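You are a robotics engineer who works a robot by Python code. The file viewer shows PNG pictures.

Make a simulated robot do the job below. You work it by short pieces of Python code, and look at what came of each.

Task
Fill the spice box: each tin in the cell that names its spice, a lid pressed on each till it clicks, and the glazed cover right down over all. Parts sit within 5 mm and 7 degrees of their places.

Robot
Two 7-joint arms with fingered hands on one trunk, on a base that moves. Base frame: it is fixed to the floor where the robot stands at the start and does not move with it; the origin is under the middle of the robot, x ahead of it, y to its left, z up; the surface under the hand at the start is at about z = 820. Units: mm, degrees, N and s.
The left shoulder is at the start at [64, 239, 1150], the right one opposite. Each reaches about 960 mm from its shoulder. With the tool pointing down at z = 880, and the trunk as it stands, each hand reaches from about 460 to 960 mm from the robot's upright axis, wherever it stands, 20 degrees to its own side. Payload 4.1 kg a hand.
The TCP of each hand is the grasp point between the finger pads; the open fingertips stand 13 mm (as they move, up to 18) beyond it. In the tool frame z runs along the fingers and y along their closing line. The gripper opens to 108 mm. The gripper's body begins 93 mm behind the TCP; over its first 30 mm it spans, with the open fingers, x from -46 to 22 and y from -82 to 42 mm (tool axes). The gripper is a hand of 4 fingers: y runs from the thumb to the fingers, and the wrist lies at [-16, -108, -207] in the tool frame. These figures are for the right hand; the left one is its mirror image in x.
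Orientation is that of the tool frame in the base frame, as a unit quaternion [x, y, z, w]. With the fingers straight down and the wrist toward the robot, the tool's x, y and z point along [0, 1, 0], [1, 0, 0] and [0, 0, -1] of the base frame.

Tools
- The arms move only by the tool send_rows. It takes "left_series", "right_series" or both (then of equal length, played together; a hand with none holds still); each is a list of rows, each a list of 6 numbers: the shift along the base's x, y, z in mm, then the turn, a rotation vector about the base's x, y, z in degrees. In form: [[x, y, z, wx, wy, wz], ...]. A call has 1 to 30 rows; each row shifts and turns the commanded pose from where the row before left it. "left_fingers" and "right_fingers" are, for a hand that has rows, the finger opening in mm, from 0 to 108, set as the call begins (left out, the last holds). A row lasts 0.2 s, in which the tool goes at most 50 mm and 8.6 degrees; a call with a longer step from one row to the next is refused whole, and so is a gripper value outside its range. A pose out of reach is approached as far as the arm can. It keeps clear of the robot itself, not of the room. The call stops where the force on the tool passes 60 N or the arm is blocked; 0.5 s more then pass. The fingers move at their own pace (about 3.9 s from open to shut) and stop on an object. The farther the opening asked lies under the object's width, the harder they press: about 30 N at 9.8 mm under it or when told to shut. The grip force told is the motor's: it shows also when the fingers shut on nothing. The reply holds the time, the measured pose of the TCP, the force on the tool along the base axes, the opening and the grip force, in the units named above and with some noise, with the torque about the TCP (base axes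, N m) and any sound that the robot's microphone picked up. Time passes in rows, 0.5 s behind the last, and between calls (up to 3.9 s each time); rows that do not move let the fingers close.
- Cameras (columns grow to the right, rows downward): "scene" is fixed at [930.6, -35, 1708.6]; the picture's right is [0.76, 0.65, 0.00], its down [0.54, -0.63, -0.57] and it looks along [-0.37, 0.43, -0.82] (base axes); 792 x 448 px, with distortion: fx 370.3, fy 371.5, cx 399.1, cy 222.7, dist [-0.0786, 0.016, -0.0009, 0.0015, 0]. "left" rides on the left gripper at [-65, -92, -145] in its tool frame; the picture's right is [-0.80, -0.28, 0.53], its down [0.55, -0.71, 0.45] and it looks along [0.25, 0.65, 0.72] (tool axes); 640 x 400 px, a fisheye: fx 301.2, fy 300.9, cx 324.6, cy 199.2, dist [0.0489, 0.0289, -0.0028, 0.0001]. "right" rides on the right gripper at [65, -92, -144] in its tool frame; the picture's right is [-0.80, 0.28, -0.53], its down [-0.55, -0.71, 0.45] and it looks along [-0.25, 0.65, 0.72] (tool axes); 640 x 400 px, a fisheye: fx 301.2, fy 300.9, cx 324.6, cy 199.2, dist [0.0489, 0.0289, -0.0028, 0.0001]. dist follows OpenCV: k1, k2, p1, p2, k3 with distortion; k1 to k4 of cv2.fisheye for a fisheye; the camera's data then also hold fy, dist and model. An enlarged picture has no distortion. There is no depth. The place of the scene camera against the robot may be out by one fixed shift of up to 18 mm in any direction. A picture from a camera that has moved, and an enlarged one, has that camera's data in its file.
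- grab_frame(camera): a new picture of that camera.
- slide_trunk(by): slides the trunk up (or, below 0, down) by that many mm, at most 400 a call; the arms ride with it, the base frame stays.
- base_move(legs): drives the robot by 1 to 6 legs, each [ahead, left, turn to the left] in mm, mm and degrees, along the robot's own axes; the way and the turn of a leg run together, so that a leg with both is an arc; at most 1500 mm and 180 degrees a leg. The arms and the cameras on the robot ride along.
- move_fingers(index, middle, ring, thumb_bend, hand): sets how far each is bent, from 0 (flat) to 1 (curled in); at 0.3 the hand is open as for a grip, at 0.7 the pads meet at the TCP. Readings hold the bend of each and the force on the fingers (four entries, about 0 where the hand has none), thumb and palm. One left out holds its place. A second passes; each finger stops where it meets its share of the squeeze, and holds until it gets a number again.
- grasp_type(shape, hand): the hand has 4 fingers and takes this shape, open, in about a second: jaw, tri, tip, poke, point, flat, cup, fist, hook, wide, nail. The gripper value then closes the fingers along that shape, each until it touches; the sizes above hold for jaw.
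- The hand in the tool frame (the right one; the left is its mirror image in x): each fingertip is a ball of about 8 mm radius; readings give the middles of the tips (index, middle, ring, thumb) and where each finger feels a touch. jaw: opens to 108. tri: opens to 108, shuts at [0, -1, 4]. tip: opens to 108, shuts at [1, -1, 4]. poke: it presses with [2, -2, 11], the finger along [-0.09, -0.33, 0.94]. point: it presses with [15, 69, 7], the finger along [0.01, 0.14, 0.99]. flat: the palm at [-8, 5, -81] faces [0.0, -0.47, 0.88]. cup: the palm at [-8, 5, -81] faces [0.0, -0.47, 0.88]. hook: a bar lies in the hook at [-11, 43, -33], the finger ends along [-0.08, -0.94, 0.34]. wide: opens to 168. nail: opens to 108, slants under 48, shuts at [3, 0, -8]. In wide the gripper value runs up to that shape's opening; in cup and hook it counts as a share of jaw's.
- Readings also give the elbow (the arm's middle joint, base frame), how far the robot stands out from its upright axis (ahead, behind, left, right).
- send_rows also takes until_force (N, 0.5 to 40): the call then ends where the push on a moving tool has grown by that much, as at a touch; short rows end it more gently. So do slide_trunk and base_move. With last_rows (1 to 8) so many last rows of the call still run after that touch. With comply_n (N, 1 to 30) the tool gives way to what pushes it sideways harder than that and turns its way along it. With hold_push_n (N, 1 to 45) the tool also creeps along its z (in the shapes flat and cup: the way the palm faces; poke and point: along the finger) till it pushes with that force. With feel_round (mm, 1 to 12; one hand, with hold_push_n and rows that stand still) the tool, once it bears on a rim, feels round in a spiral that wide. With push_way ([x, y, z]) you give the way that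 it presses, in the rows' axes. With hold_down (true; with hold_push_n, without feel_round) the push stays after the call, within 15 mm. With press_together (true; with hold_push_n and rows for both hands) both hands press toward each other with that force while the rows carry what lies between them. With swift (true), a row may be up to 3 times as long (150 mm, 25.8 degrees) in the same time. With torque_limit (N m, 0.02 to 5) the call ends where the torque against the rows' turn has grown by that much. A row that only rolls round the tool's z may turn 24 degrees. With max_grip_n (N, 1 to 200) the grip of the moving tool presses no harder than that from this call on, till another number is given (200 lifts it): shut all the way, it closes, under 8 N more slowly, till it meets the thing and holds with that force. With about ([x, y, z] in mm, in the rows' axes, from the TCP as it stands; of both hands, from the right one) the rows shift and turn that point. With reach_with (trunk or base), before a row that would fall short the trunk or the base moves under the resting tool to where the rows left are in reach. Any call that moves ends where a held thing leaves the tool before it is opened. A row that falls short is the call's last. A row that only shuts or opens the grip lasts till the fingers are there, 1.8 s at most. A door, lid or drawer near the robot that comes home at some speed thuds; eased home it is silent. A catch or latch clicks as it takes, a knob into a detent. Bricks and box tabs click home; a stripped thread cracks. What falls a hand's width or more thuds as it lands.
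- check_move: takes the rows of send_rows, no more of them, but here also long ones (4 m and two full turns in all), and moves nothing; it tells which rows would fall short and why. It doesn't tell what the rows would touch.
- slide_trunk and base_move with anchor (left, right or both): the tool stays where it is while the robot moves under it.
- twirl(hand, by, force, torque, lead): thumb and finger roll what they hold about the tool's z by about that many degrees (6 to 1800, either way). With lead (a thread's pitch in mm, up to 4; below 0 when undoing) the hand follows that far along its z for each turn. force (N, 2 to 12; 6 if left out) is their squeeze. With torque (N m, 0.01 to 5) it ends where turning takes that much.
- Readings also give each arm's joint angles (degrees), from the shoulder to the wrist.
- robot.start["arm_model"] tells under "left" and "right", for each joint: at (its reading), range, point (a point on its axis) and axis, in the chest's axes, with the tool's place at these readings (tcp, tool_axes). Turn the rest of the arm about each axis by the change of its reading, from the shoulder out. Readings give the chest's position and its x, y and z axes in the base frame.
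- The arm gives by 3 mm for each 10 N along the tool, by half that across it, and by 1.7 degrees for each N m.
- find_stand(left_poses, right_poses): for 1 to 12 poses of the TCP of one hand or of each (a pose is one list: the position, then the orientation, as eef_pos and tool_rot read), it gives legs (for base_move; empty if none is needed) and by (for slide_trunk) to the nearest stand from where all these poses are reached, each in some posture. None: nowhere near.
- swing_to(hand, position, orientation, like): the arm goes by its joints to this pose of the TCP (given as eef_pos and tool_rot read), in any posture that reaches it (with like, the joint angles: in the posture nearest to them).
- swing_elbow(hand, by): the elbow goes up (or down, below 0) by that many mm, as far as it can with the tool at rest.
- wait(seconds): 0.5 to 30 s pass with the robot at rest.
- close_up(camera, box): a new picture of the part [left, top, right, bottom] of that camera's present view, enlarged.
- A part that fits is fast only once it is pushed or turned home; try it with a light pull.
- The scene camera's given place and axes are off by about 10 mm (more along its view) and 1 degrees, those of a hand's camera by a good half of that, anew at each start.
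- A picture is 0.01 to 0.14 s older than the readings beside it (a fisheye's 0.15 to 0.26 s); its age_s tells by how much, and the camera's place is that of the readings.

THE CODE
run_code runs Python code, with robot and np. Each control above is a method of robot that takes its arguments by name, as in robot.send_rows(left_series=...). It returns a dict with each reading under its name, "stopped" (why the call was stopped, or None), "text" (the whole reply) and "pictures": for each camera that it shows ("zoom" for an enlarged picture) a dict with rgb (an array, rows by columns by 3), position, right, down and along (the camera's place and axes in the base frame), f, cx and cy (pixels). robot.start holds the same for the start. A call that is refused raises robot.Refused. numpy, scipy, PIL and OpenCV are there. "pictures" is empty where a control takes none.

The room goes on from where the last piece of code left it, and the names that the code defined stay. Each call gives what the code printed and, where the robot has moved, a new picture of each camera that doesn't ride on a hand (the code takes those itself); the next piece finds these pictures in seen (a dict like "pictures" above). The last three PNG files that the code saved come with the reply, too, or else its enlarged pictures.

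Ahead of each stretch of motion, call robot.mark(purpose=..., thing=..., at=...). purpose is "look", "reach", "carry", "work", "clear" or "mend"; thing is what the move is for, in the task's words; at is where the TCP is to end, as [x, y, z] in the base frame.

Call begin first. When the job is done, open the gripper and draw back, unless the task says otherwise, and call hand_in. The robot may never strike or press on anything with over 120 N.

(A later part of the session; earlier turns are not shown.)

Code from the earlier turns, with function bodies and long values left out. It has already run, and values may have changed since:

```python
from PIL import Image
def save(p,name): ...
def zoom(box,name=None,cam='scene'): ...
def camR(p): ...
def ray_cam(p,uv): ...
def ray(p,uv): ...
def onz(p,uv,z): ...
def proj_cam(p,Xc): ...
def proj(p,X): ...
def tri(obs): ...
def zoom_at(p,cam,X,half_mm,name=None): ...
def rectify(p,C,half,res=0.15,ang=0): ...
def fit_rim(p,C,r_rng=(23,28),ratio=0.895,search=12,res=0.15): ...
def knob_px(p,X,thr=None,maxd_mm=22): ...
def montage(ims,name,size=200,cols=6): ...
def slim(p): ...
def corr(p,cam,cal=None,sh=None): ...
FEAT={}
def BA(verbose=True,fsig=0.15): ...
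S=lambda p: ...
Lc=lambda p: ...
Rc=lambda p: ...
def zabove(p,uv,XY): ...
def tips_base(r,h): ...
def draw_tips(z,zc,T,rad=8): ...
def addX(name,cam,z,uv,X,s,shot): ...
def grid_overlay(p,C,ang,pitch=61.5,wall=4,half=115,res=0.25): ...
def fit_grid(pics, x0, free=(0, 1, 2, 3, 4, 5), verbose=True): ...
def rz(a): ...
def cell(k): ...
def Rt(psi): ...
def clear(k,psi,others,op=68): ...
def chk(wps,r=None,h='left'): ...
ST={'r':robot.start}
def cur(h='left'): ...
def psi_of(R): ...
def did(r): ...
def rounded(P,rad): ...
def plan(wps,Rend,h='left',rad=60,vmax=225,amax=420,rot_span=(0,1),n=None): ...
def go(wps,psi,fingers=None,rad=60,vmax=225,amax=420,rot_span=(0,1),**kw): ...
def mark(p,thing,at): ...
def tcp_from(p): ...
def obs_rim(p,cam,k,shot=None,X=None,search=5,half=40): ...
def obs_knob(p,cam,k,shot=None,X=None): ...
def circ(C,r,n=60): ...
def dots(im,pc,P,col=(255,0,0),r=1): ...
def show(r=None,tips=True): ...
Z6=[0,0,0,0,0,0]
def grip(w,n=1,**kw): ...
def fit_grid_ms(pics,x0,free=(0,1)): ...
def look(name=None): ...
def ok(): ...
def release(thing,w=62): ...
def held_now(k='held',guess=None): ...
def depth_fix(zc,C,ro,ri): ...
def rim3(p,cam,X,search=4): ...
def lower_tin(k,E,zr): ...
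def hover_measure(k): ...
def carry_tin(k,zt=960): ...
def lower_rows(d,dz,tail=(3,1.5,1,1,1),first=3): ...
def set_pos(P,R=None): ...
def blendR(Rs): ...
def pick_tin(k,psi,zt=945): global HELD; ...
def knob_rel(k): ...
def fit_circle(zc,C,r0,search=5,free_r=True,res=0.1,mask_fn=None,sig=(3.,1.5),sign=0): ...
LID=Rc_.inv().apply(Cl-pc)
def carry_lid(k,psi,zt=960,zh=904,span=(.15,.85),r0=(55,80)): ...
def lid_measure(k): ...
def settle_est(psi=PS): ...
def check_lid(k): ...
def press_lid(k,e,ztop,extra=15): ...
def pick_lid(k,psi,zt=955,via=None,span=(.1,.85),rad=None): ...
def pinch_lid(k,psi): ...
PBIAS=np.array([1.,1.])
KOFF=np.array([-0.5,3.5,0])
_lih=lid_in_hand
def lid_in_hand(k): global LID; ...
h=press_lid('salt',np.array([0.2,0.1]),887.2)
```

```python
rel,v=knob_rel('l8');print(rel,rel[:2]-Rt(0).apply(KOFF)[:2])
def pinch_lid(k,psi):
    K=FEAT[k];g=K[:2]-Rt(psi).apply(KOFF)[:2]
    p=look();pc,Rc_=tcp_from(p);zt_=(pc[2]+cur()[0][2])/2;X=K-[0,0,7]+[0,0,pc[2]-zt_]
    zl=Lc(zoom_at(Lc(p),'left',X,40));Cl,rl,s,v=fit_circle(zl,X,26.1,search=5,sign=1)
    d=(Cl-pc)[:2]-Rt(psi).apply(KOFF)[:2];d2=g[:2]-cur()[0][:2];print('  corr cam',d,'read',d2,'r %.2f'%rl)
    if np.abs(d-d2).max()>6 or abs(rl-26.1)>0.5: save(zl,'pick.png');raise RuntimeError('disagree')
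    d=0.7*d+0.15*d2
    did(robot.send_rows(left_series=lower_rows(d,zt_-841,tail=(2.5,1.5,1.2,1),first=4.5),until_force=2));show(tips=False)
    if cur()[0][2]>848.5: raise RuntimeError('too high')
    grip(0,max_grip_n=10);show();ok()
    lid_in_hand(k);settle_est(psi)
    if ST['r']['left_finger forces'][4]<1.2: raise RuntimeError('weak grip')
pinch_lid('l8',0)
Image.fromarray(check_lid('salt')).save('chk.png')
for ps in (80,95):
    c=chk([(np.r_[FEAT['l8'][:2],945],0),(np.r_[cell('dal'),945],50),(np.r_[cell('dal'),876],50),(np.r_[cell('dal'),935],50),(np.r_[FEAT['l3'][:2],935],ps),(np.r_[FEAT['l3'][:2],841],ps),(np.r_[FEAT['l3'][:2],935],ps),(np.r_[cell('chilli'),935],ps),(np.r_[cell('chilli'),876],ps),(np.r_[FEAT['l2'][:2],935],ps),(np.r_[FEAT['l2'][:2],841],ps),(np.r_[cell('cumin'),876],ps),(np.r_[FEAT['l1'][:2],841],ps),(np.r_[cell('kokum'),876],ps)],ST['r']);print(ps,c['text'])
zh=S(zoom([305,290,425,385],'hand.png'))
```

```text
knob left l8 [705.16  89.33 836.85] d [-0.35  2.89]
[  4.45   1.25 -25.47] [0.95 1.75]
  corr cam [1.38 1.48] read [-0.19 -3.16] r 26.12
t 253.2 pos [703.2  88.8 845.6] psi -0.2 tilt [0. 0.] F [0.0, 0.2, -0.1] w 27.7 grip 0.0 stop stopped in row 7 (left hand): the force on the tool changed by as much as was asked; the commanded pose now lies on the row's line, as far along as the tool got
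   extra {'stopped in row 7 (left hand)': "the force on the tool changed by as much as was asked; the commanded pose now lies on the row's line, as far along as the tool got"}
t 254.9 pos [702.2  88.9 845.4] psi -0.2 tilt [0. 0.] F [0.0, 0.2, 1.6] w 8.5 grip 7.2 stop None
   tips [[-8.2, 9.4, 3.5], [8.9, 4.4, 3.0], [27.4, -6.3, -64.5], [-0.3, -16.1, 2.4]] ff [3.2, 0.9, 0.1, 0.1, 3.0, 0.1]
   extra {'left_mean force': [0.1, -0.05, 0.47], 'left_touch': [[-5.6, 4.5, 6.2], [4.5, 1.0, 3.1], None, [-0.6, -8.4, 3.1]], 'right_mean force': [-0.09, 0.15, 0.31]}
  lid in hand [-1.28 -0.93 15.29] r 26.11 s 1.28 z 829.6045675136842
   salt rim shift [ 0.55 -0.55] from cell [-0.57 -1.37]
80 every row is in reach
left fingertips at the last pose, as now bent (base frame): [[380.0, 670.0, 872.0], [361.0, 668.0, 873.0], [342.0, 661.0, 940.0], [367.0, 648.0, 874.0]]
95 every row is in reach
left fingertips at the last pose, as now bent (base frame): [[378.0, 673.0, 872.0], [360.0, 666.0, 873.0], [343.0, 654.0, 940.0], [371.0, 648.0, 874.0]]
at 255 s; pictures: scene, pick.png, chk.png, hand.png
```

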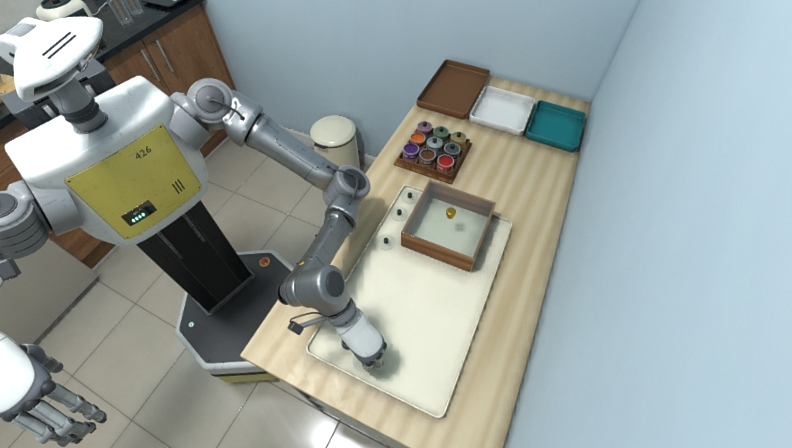

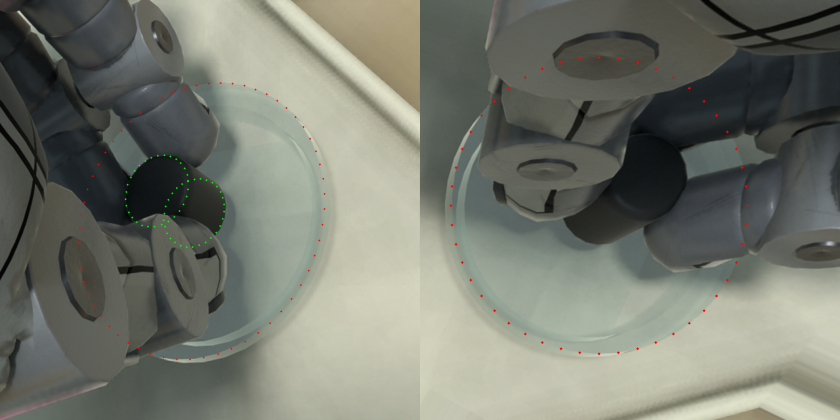

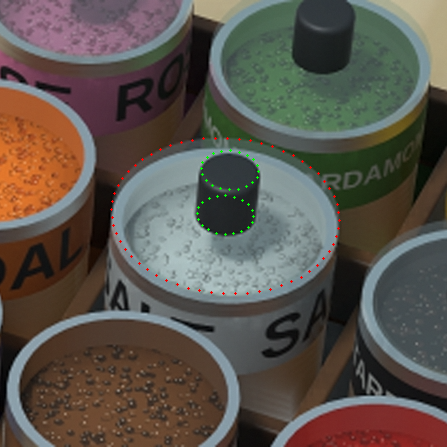

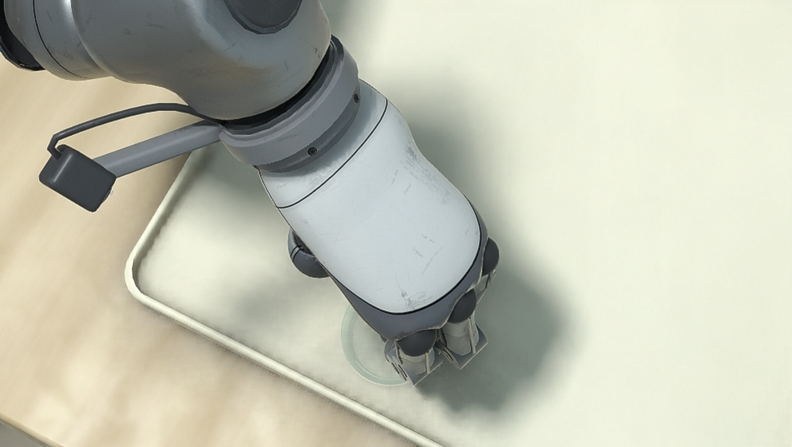

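```python
carry_lid('dal',55,zt=945)
Xl,Cl,Ct,Ct2=lid_measure('dal');print(ST['r']['left_joint angles'],ST['r']['left_elbow'])
```

```text
t 260.6 pos [355.5 721.8 906.3] psi 55.1 tilt [ 0.07 -0.14] F [-0.6, 0.5, -0.3] w 2.8 grip 8.5 stop None
   tips [[-9.3, 7.3, 5.5], [9.9, 0.5, 2.5], [26.1, -5.0, -71.0], [0.3, -13.7, 2.8]] ff [9.0, 2.6, 0.0, 0.0, 6.7, 0.0]
   extra {'left_touch': [[-5.6, 3.6, 5.2], [4.1, -1.7, 2.9], None, [-1.9, -8.2, 3.3]]}
  cam tcp [355.77 721.32 906.44] tin seen [ 0.71 -0.02  0.  ] depth-fixed [ 0.71 -0.27  0.43] r 26.09 23.50
  lid pred [356.05 718.48 891.16] lid fit - pred [0.46 0.04 0.  ] r 26.21 s 1.47
  err(pred) [ 1.87 -0.39] err(fit) [ 2.32 -0.35] err(read) [2.29 0.11]
[-30.5, 63.4, 33.9, 118.9, 41.2, -82.3, 58.4] [-47.0, 582.9, 1019.1]
at 261 s; pictures: scene, m1.png
```

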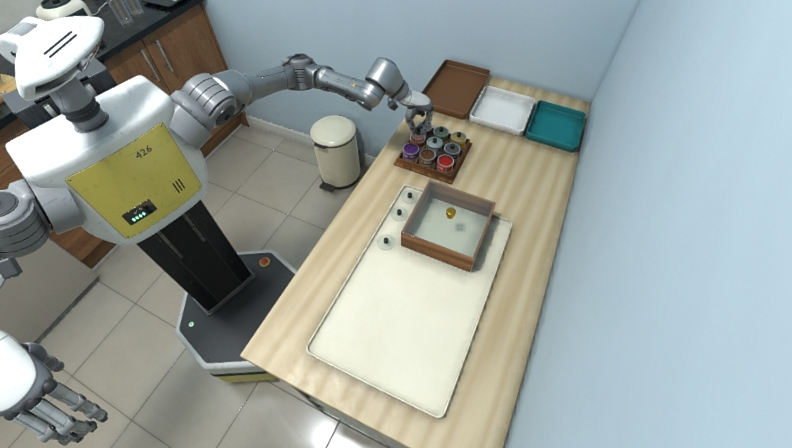

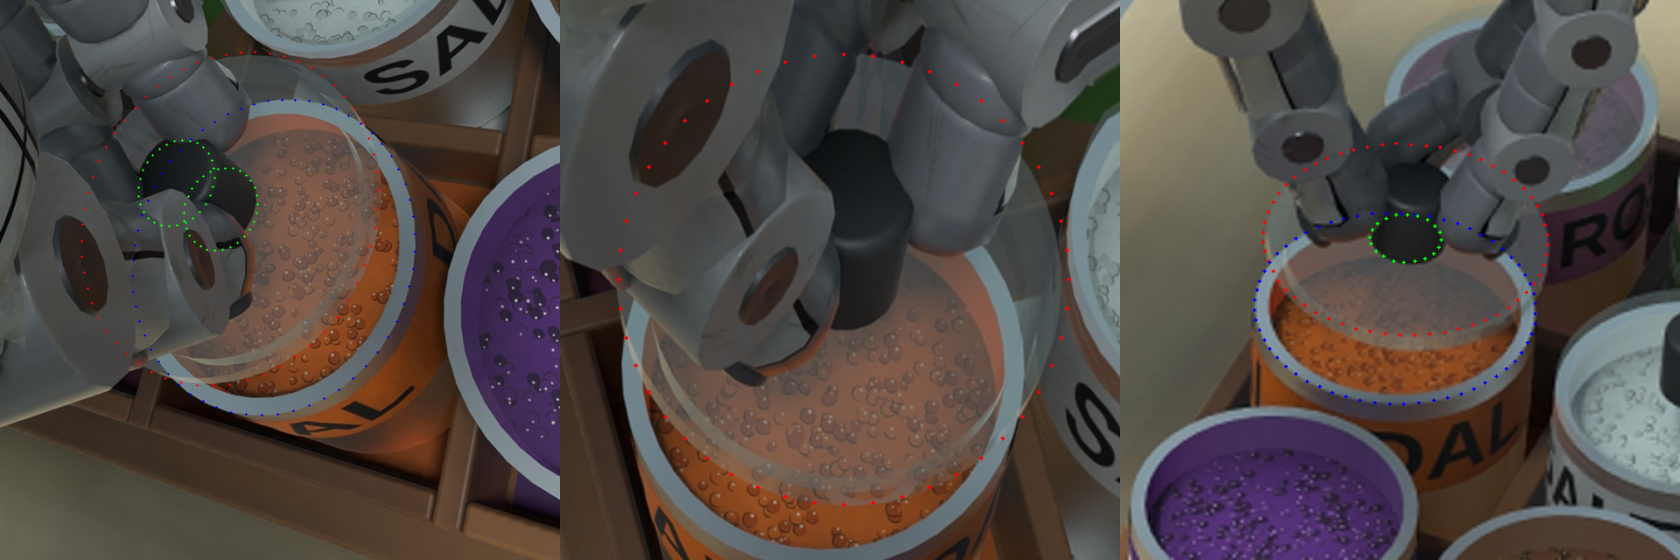

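```python
h=press_lid('dal',np.array([1.8,-0.25]),890.8);print(h)
PBIAS=np.array([0.,0.]);KOFF=np.array([-0.5,3.0,0])
if h and 'snap' in h:
    release('lid',26);settle_est(55)
    pp,_=cur();K=FEAT['l3'];g=np.r_[K[:2]-Rt(95).apply(KOFF)[:2],862]
    mark('reach','lid',[g[0],g[1],845])
    go([[pp[0],pp[1],932],[g[0],g[1],932],g],95,rad=[(28,60),(70,45)],rot_span=(.08,.8));show(tips=False);ok()
    print(ST['r']['left_joint angles'],ST['r']['left_elbow'])
    Image.fromarray(check_lid('dal')).save('chk.png')
    look('L1.png');zoom([340,185,460,265],'hand.png')
else: lid_measure('dal')
```

```text
t 263.7 pos [353.5 721.6 890.7] psi 55.1 tilt [ 0.33 -0.1 ] F [0.4, 0.3, 4.0] w 2.0 grip 9.8 stop None
   tips [[-9.8, 7.8, 5.4], [9.4, -0.9, 1.7], [26.1, -5.0, -71.0], [0.3, -13.7, 2.8]] ff [10.4, 2.6, 0.1, 0.1, 8.4, 0.0]
   extra {'left_touch': [[-6.8, 4.4, 6.3], [3.6, -1.1, 1.9], None, [-2.0, -8.3, 3.3]], 'heard': 'snap'}
snap
t 265.8 pos [353.5 721.8 890.6] psi 55.1 tilt [ 0.33 -0.1 ] F [0.5, 0.2, 0.7] w 27.1 grip 0.0 stop None
   extra {'left_mean force': [0.07, -0.14, 0.43], 'right_mean force': [-0.26, -0.06, -0.08]}
t 270.0 pos [521.2 362.5 858.8] psi 95.2 tilt [-0.1  -0.35] F [1.0, -0.7, 0.6] w 26.5 grip 0.1 stop None
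[73.5, 69.8, -89.4, 127.8, 72.6, -105.8, 170.1] [340.0, 528.0, 1182.6]
   dal rim shift [ 1.43 -0.27] from cell [ 2.09 -2.02]
at 270 s; pictures: scene, chk.png, L1.png, hand.png
```

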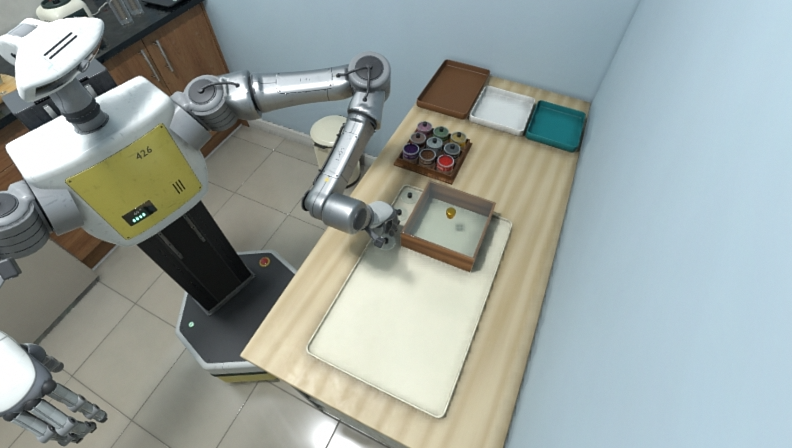

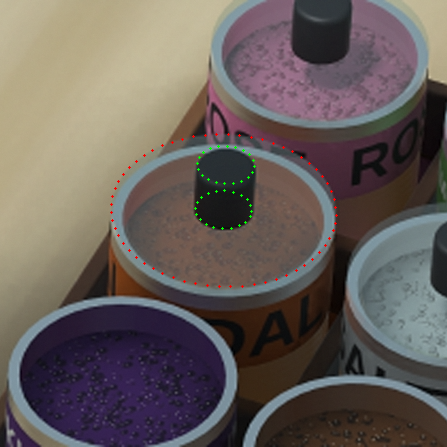

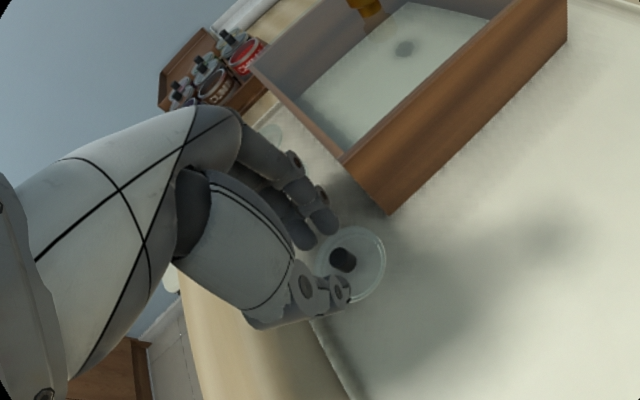

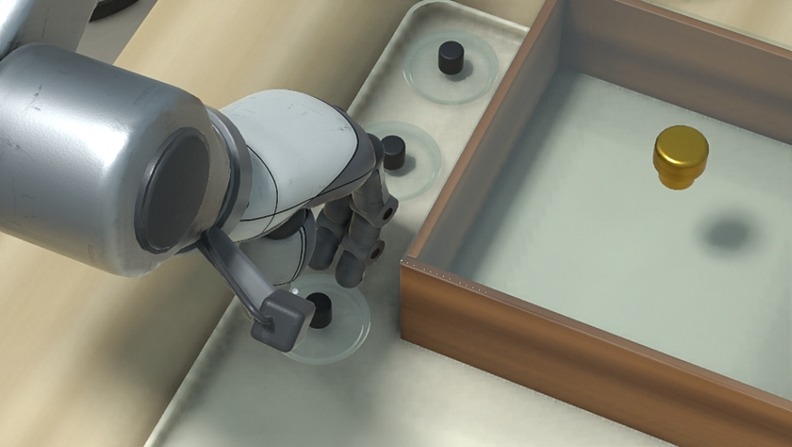

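```python
p=look();zcA=Lc(zoom([240,0,580,220],None,'left'))
pinch_lid('l3',95)
carry_lid('chilli',85,zt=935,r0=(35,60))
Xl,Cl,Ct,Ct2=lid_measure('chilli');print(ST['r']['left_joint angles'],ST['r']['left_elbow'])
```

```text
corr cam [0.69 0.93] read [ 2.41 -1.03] r 26.34
t 271.8 pos [521.7 362.7 844.7] psi 95.2 tilt [-0.1  -0.35] F [-0.2, 0.2, 0.3] w 26.1 grip 0.1 stop stopped in row 6 (left hand): the force on the tool changed by as much as was asked; the commanded pose now lies on the row's line, as far along as the tool got
   extra {'stopped in row 6 (left hand)': "the force on the tool changed by as much as was asked; the commanded pose now lies on the row's line, as far along as the tool got"}
t 273.6 pos [523.  362.4 845.1] psi 95.3 tilt [-0.1  -0.23] F [-0.7, -0.2, 1.5] w 4.3 grip 9.8 stop None
   tips [[-9.8, 5.9, 4.4], [10.3, 2.9, 4.2], [26.7, -8.7, -65.6], [-0.3, -16.2, 2.9]] ff [5.4, 2.6, 0.1, 0.0, 8.1, 0.1]
   extra {'left_mean force': [-0.05, 0.11, 0.65], 'left_touch': [[-5.6, 3.3, 4.6], [4.0, 1.5, 3.6], None, [-1.4, -10.0, 3.7]], 'right_mean force': [0.01, -0.01, 0.26]}
  lid in hand [-0.38 -2.4  15.34] r 25.63 s 1.20 z 829.3278347888403
t 277.7 pos [486.9 697.4 904.4] psi 84.8 tilt [-0.12 -0.22] F [-0.4, -0.7, -0.5] w 2.9 grip 9.9 stop None
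   tips [[-9.1, 6.6, 4.5], [9.7, 3.1, 4.4], [27.5, -5.1, -71.3], [0.5, -15.2, 3.1]] ff [9.6, 7.3, 0.0, 0.0, 8.1, 0.0]
   extra {'left_touch': [[-5.8, 3.9, 5.0], [4.1, -0.5, 6.4], None, [-1.1, -9.1, 4.6]]}
  cam tcp [487.92 697.73 904.17] tin seen [0.52 0.24 0.  ] depth-fixed [ 0.42  0.41 -0.34] r 25.98 23.38
  lid pred [488.44 693.98 888.85] lid fit - pred [0.3  0.77 0.  ] r 26.13 s 1.97
  err(pred) [1.1  1.31] err(fit) [1.4  2.08] err(read) [0.6  1.24]
[65.5, 102.9, -92.9, 109.5, 58.6, -72.1, 119.1] [143.9, 605.0, 1246.9]
at 278 s; pictures: scene, pick.png, m1.png
```

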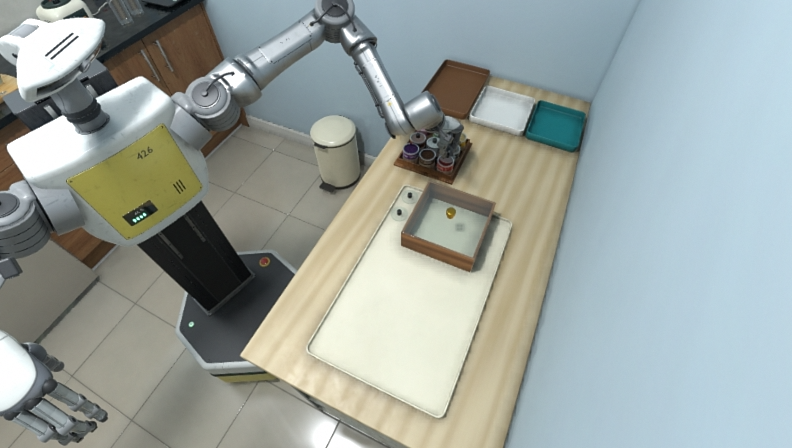

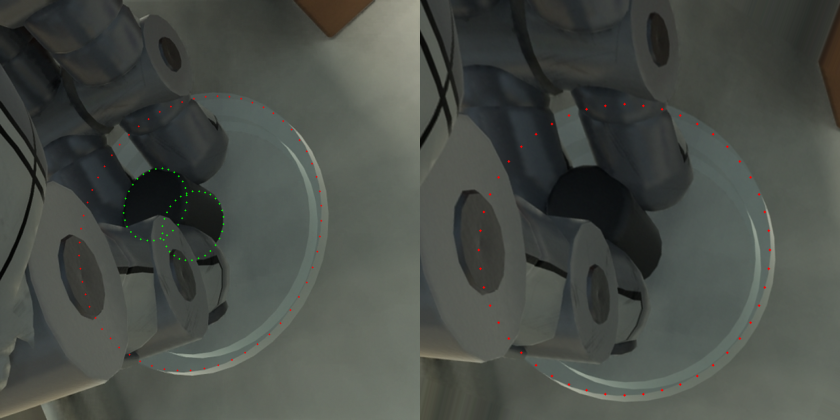

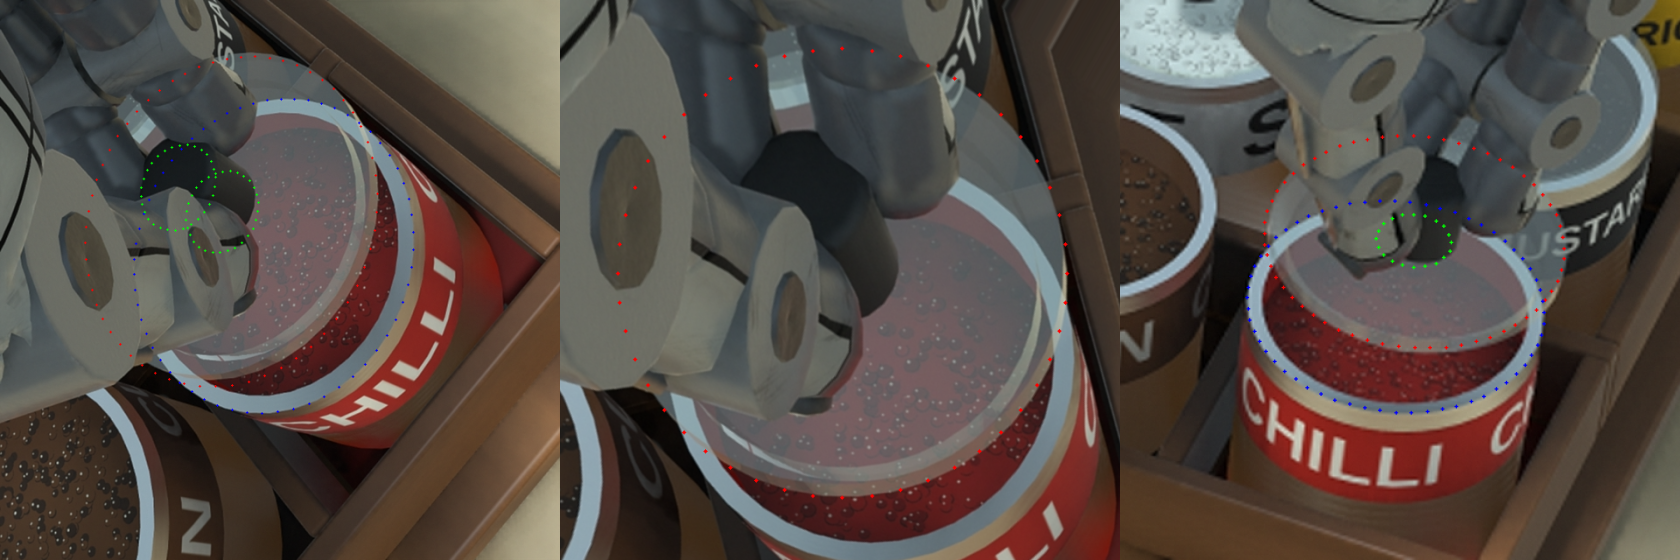

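```python
h=press_lid('chilli',np.array([1.15,1.7]),889.3);print(h)
if h and 'snap' in h:
    release('lid',26);settle_est(85)
    pick_lid('l2',90,zt=932,rad=[(28,50),(55,35)])
    Image.fromarray(check_lid('chilli')).save('chk.png')
    p=look();zcB=Lc(zoom([150,0,640,260],None,'left'))
    carry_lid('cumin',90,zt=932,r0=(35,60))
    Xl,Cl,Ct,Ct2=lid_measure('cumin');print(ST['r']['left_joint angles'],ST['r']['left_elbow'])
else: lid_measure('chilli')
```

```text
t 280.8 pos [484.7 694.6 889.8] psi 84.8 tilt [-0.01 -0.11] F [-1.2, -0.6, 1.7] w 3.9 grip 9.9 stop None
   tips [[-9.3, 5.6, 3.2], [9.7, 2.1, 3.2], [27.5, -5.1, -71.3], [0.5, -15.2, 3.1]] ff [7.2, 3.1, 0.1, 0.0, 9.1, 0.1]
   extra {'left_touch': [[-7.6, 3.0, 4.7], [4.8, -0.6, 3.4], None, [-1.1, -9.3, 3.1]], 'heard': 'snap'}
snap
t 282.5 pos [484.4 694.9 889.9] psi 84.8 tilt [-0.12 -0.22] F [-1.3, -0.2, 1.1] w 27.3 grip 2.6 stop None
   extra {'left_mean force': [-0.08, -0.31, 0.67], 'left_touch': [None, None, None, [-2.0, -25.7, 13.2]], 'right_mean force': [0.28, 0.02, 0.24]}
t 285.1 pos [487.8 461.4 862.3] psi 89.9 tilt [-0.23  0.23] F [0.4, 0.3, -0.3] w 24.5 grip 0.1 stop None
  corr cam [-1.07  0.82] read [ 0.37 -0.56] r 26.35
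t 286.9 pos [487.9 460.5 844.6] psi 89.9 tilt [-0.23  0.23] F [0.1, -0.4, 1.1] w 24.5 grip 0.0 stop stopped in row 7 (left hand): the force on the tool changed by as much as was asked; the commanded pose now lies on the row's line, as far along as the tool got
   extra {'stopped in row 7 (left hand)': "the force on the tool changed by as much as was asked; the commanded pose now lies on the row's line, as far along as the tool got"}
t 288.6 pos [488.1 460.5 844.6] psi 89.9 tilt [-0.23  0.23] F [0.9, 0.2, -0.3] w 8.7 grip 7.8 stop None
   tips [[-9.2, 14.2, 3.7], [10.3, 8.2, 3.6], [26.7, -7.8, -65.3], [-0.4, -8.9, 1.9]] ff [3.9, 1.6, 0.0, 0.1, 6.4, 0.0]
   extra {'left_mean force': [-0.02, -0.07, 0.47], 'left_touch': [[-5.4, 9.4, 4.5], [5.1, 6.1, 2.7], None, [-2.2, -4.1, 3.7]], 'right_mean force': [-0.03, -0.05, 0.15]}
  lid in hand [-0.64  4.54 15.3 ] r 25.86 s 0.96 z 829.765032622589
   chilli rim shift [ 0.41 -0.51] from cell [ 0.84 -1.73]
t 291.3 pos [423.8 674.7 903.3] psi 89.9 tilt [-0.23  0.11] F [-0.3, 0.8, -0.3] w 6.1 grip 7.3 stop None
   tips [[-9.9, 12.6, 5.1], [9.9, 7.5, 4.2], [27.2, -4.3, -71.0], [-1.6, -9.4, 3.1]] ff [4.2, 2.0, 0.0, 0.1, 6.0, 0.0]
   extra {'left_touch': [[-5.3, 9.8, 3.7], [4.6, 6.6, 3.6], None, [-1.7, -4.2, 3.5]]}
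  cam tcp [425.84 674.74 904.59] tin seen [0.3  1.19 0.  ] depth-fixed [0.52 0.85 0.62] r 26.12 23.52
  lid pred [426.92 678.09 889.28] lid fit - pred [ 0.52 -0.31  0.  ] r 25.96 s 1.98
  err(pred) [ 0.29 -0.43] err(fit) [ 0.8  -0.74] err(read) [-1.45  0.75]
[61.6, 109.4, -92.0, 121.1, 56.9, -75.4, 128.6] [104.3, 604.4, 1268.7]
at 291 s; pictures: scene, pick.png, chk.png, m1.png
```

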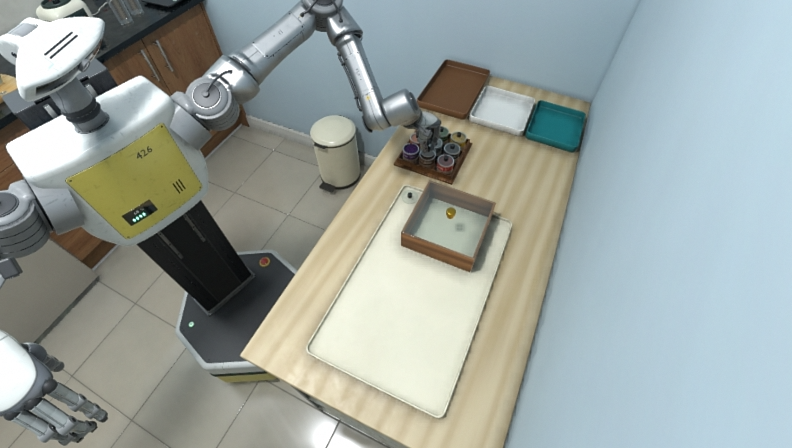

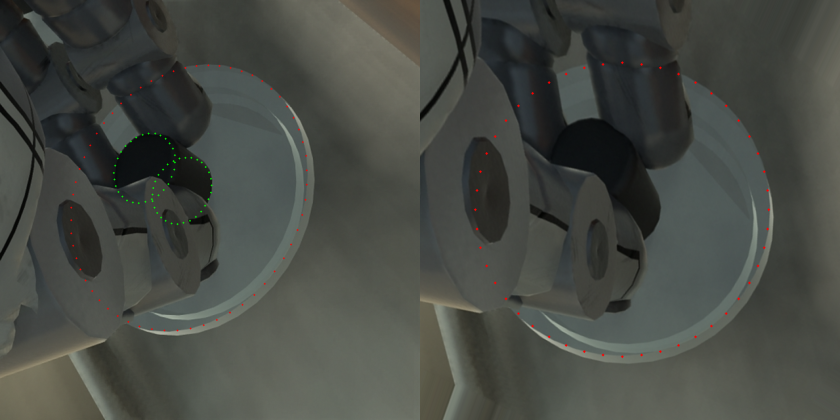

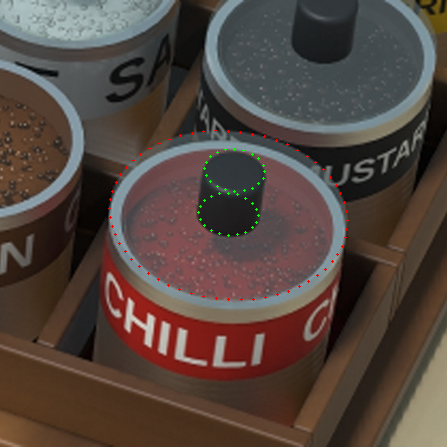

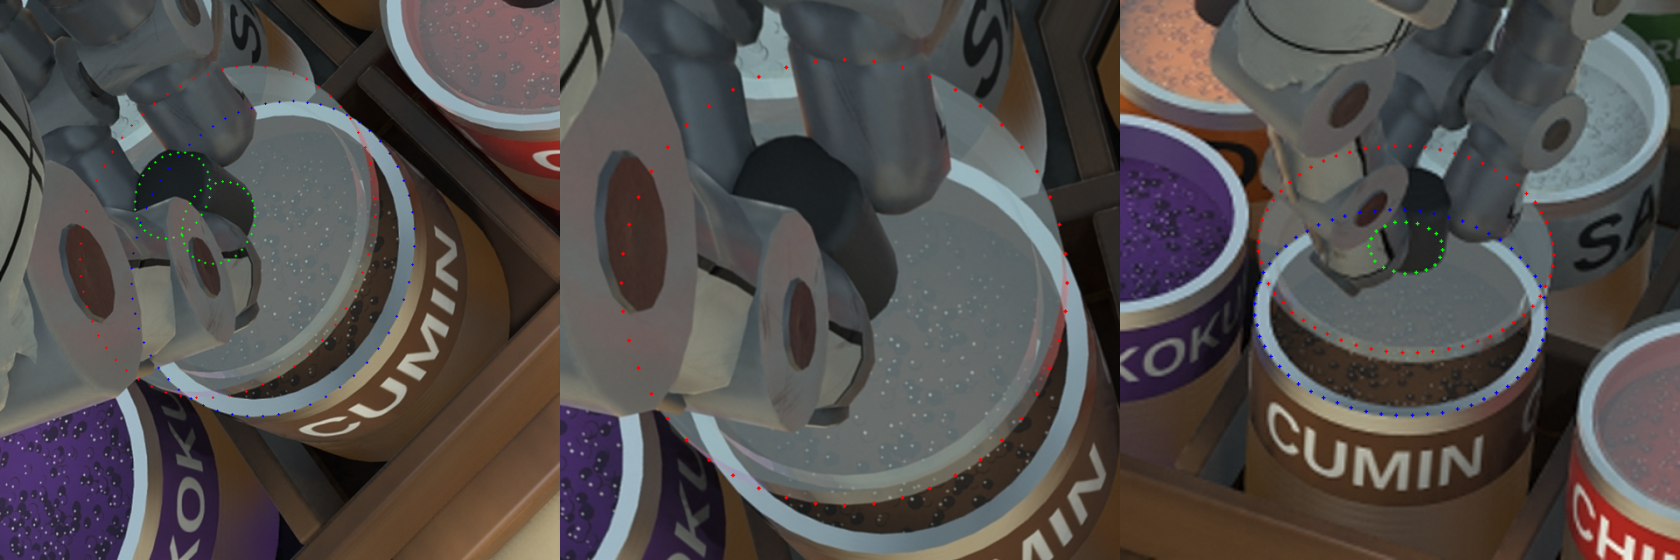

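```python
def press_lid(k,e,ztop,extra=15):
    pp,_=cur();mark('work','press lid on the '+k+' tin',[pp[0]-e[0],pp[1]-e[1],891])
    dz=ztop-876.5;n=max(2,int(round((dz-2)/3)))
    rows=[[-e[0],-e[1],-2,0,0,0]]+[[0,0,-(dz-2)/n,0,0,0]]*n+[[0,0,-extra*f,0,0,0] for f in (.2,.26,.26,.18,.1)]+[Z6]+[[0,0,(extra-1)/2,0,0,0]]*2
    rows=[[round(float(a),3) for a in r] for r in rows]
    r=did(robot.send_rows(left_series=rows));show()
    return r.get('heard')
h=press_lid('cumin',np.array([0.2,-0.15]),888.5);print(h)
if h and 'snap' in h:
    release('lid',26);settle_est(90)
    pick_lid('l1',90,zt=925,rad=[(22,40),(50,32)])
    Image.fromarray(check_lid('cumin')).save('chk.png')
    p=look();zcC=Lc(zoom([250,0,640,330],None,'left'))
    carry_lid('kokum',85,zt=932,r0=(30,50))
    Xl,Cl,Ct,Ct2=lid_measure('kokum');print(ST['r']['left_joint angles'],ST['r']['left_elbow'])
else: lid_measure('cumin')
```

```text
t 294.2 pos [424.4 674.2 890.7] psi 89.9 tilt [-0.23  0.23] F [-0.3, 0.2, -0.7] w 4.0 grip 7.1 stop None
   tips [[-9.9, 12.6, 5.1], [8.8, 8.1, 3.6], [27.2, -4.3, -71.0], [-0.8, -9.1, 2.9]] ff [5.1, 3.8, 0.1, 0.1, 6.5, 0.0]
   extra {'left_touch': [[-5.9, 9.3, 5.6], [3.0, 5.7, 3.7], None, [-2.2, -3.4, 3.3]], 'heard': 'snap'}
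snap
t 295.9 pos [424.5 673.8 891.8] psi 89.9 tilt [-0.23  0.23] F [-0.7, -0.3, -1.0] w 26.3 grip 0.1 stop None
   extra {'left_mean force': [-0.17, 0.17, -0.21], 'right_mean force': [-0.04, -0.03, -0.01]}
t 298.0 pos [469.7 530.2 861.2] psi 90.0 tilt [0. 0.] F [-0.7, 1.3, 0.5] w 26.4 grip 0.0 stop None
  corr cam [ 1.53 -0.76] read [1.39 0.74] r 25.32
Traceback (most recent call last):
  File "code50", line 11, in <module>
    pick_lid('l1',90,zt=925,rad=[(22,40),(50,32)])
    ~~~~~~~~^^^^^^^^^^^^^^^^^^^^^^^^^^^^^^^^^^^^^^
  File "code42", line 7, in pick_lid
    pinch_lid(k,psi)
    ~~~~~~~~~^^^^^^^
  File "code45", line 7, in pinch_lid
    if np.abs(d-d2).max()>6 or abs(rl-26.1)>0.5: save(zl,'pick.png');raise RuntimeError('disagree')
                                                                     ^^^^^^^^^^^^^^^^^^^^^^^^^^^^^^
RuntimeError: disagree
at 298 s; pictures: scene, pick.png
```

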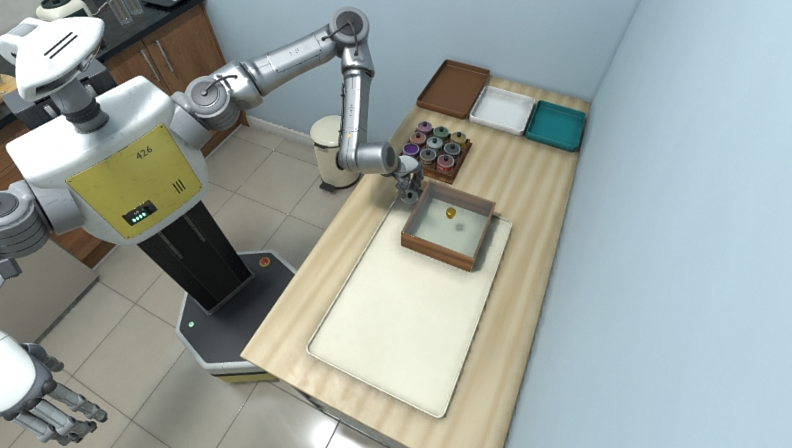

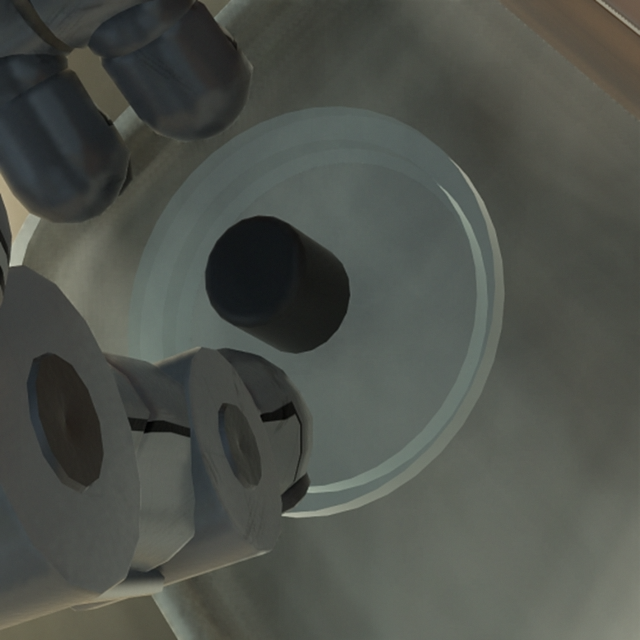

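```python
_fc=fit_circle
def fit_circle(*a,**k):
    k['sign']=0;return _fc(*a,**k)
Image.fromarray(check_lid('cumin')).save('chk.png')
p=look();zcC=Lc(zoom([250,0,640,330],None,'left'))
pinch_lid('l1',90)
carry_lid('kokum',85,zt=932,r0=(30,50))
Xl,Cl,Ct,Ct2=lid_measure('kokum');print(ST['r']['left_joint angles'],ST['r']['left_elbow'])
```

```text
cumin rim shift [1.27 0.02] from cell [ 0.04 -0.38]
  corr cam [ 1.35 -1.12] read [1.39 0.74] r 26.30
t 299.7 pos [471.  530.4 845.7] psi 90.0 tilt [0.11 0.  ] F [-0.1, 0.8, 0.4] w 26.4 grip 0.1 stop stopped in row 6 (left hand): the force on the tool changed by as much as was asked; the commanded pose now lies on the row's line, as far along as the tool got
   extra {'left_touch': [[-13.3, 20.6, 12.7], None, None, None], 'stopped in row 6 (left hand)': "the force on the tool changed by as much as was asked; the commanded pose now lies on the row's line, as far along as the tool got"}
t 301.7 pos [471.1 530.3 845.9] psi 90.0 tilt [0.11 0.  ] F [-0.1, -0.5, 2.5] w 4.8 grip 7.4 stop None
   tips [[-9.5, 6.3, 5.3], [10.1, 6.1, 3.0], [26.9, -6.6, -66.6], [-0.2, -14.9, 3.2]] ff [3.9, 1.5, 0.1, 0.1, 5.8, 0.0]
   extra {'left_mean force': [-0.08, 0.1, 0.73], 'left_touch': [[-5.4, 2.8, 4.6], [5.5, 1.8, 3.2], None, [-0.2, -9.6, 2.9]], 'right_mean force': [-0.03, 0.09, -0.1]}
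  lid in hand [ 0.09 -2.21 15.3 ] r 26.09 s 1.82 z 829.0607941871345
t 304.2 pos [369.9 670.1 902.9] psi 85.3 tilt [-0.11  0.  ] F [0.0, -0.3, -0.5] w 5.9 grip 6.9 stop None
   tips [[-11.0, 6.0, 4.6], [9.3, 7.3, 4.4], [27.6, -4.6, -70.6], [-0.2, -14.9, 3.2]] ff [5.2, 2.1, 0.0, 0.0, 6.1, 0.0]
   extra {'left_touch': [[-5.9, 2.8, 4.0], [5.1, 3.2, 4.1], None, [-1.2, -8.7, 3.9]]}
  cam tcp [370.03 668.14 902.63] tin seen [ 0.53 -0.31  0.  ] depth-fixed [ 0.39 -0.07 -0.45] r 25.95 23.37
  lid pred [370.14 664.66 887.34] lid fit - pred [-0.41  1.15  0.  ] r 26.08 s 1.88
  err(pred) [0.15 1.36] err(fit) [-0.26  2.51] err(read) [0.54 3.05]
[58.2, 117.9, -95.2, 129.3, 50.3, -68.6, 128.5] [54.0, 594.4, 1293.9]
at 304 s; pictures: scene, chk.png, pick.png, m1.png
```

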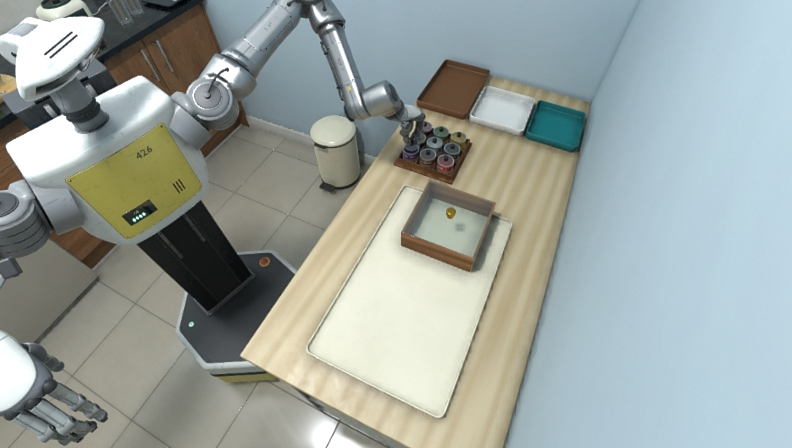

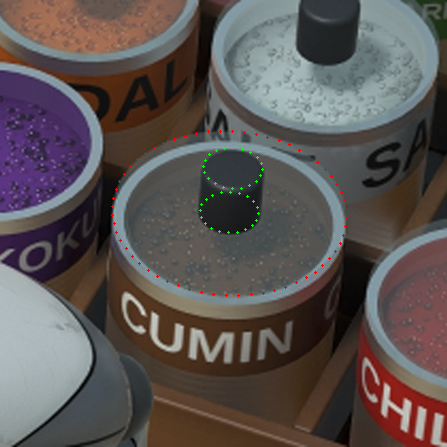

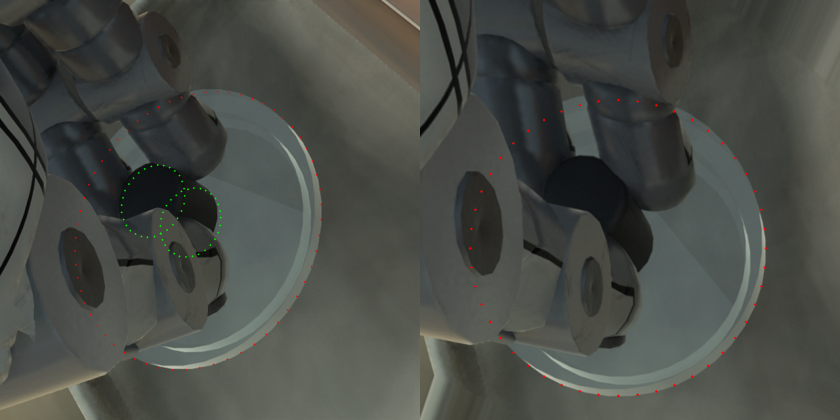

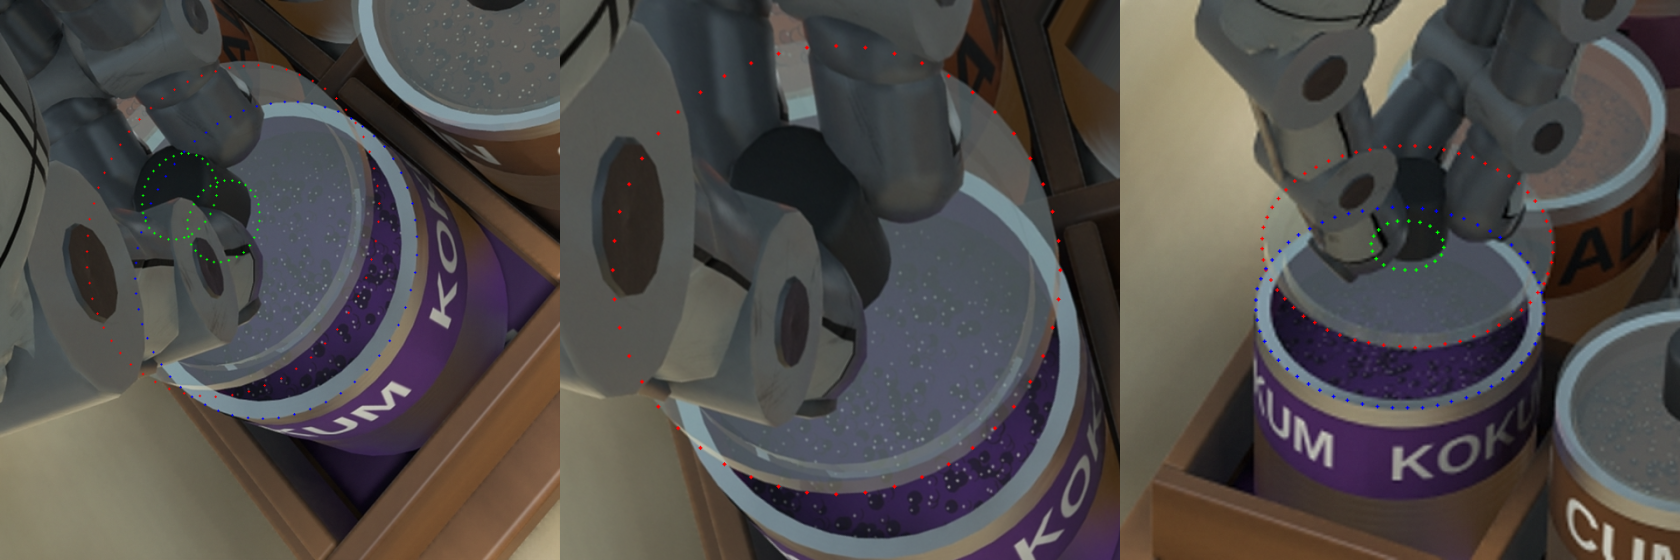

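```python
h=press_lid('kokum',np.array([-0.2,2.4]),888.0);print(h)
if h and 'snap' in h:
    release('lid',26);settle_est(85)
zk=S(zoom([436,201,466,225],'k1.png'));zcv=S(zoom([395,175,502,275]))
print(zk['f'])
montage([np.asarray(z['rgb']).astype(np.uint8) for z in (zcA,zcB,zcC)],'k2.png',640,3)
save(zcv,'k3.png')
```

```text
t 307.1 pos [370.1 664.1 891.2] psi 85.3 tilt [0. 0.] F [0.4, -0.7, -0.4] w 5.8 grip 6.9 stop None
   tips [[-10.5, 6.8, 4.3], [10.3, 6.1, 1.6], [27.6, -4.6, -70.6], [0.2, -13.8, 2.8]] ff [4.4, 2.7, 0.0, 0.0, 7.0, 0.0]
   extra {'left_touch': [[-5.3, 2.8, 4.0], [5.1, 1.8, 3.1], None, [-0.3, -7.9, 3.2]], 'heard': 'snap'}
snap
t 308.7 pos [370.  664.4 891.9] psi 85.3 tilt [-0.11  0.  ] F [-0.5, 0.2, 0.3] w 27.9 grip 0.0 stop None
   extra {'left_mean force': [-0.12, -0.05, -0.41], 'right_mean force': [0.16, -0.23, 0.06]}
5253.306265682278
at 309 s; pictures: scene, k1.png, k2.png, k3.png
```

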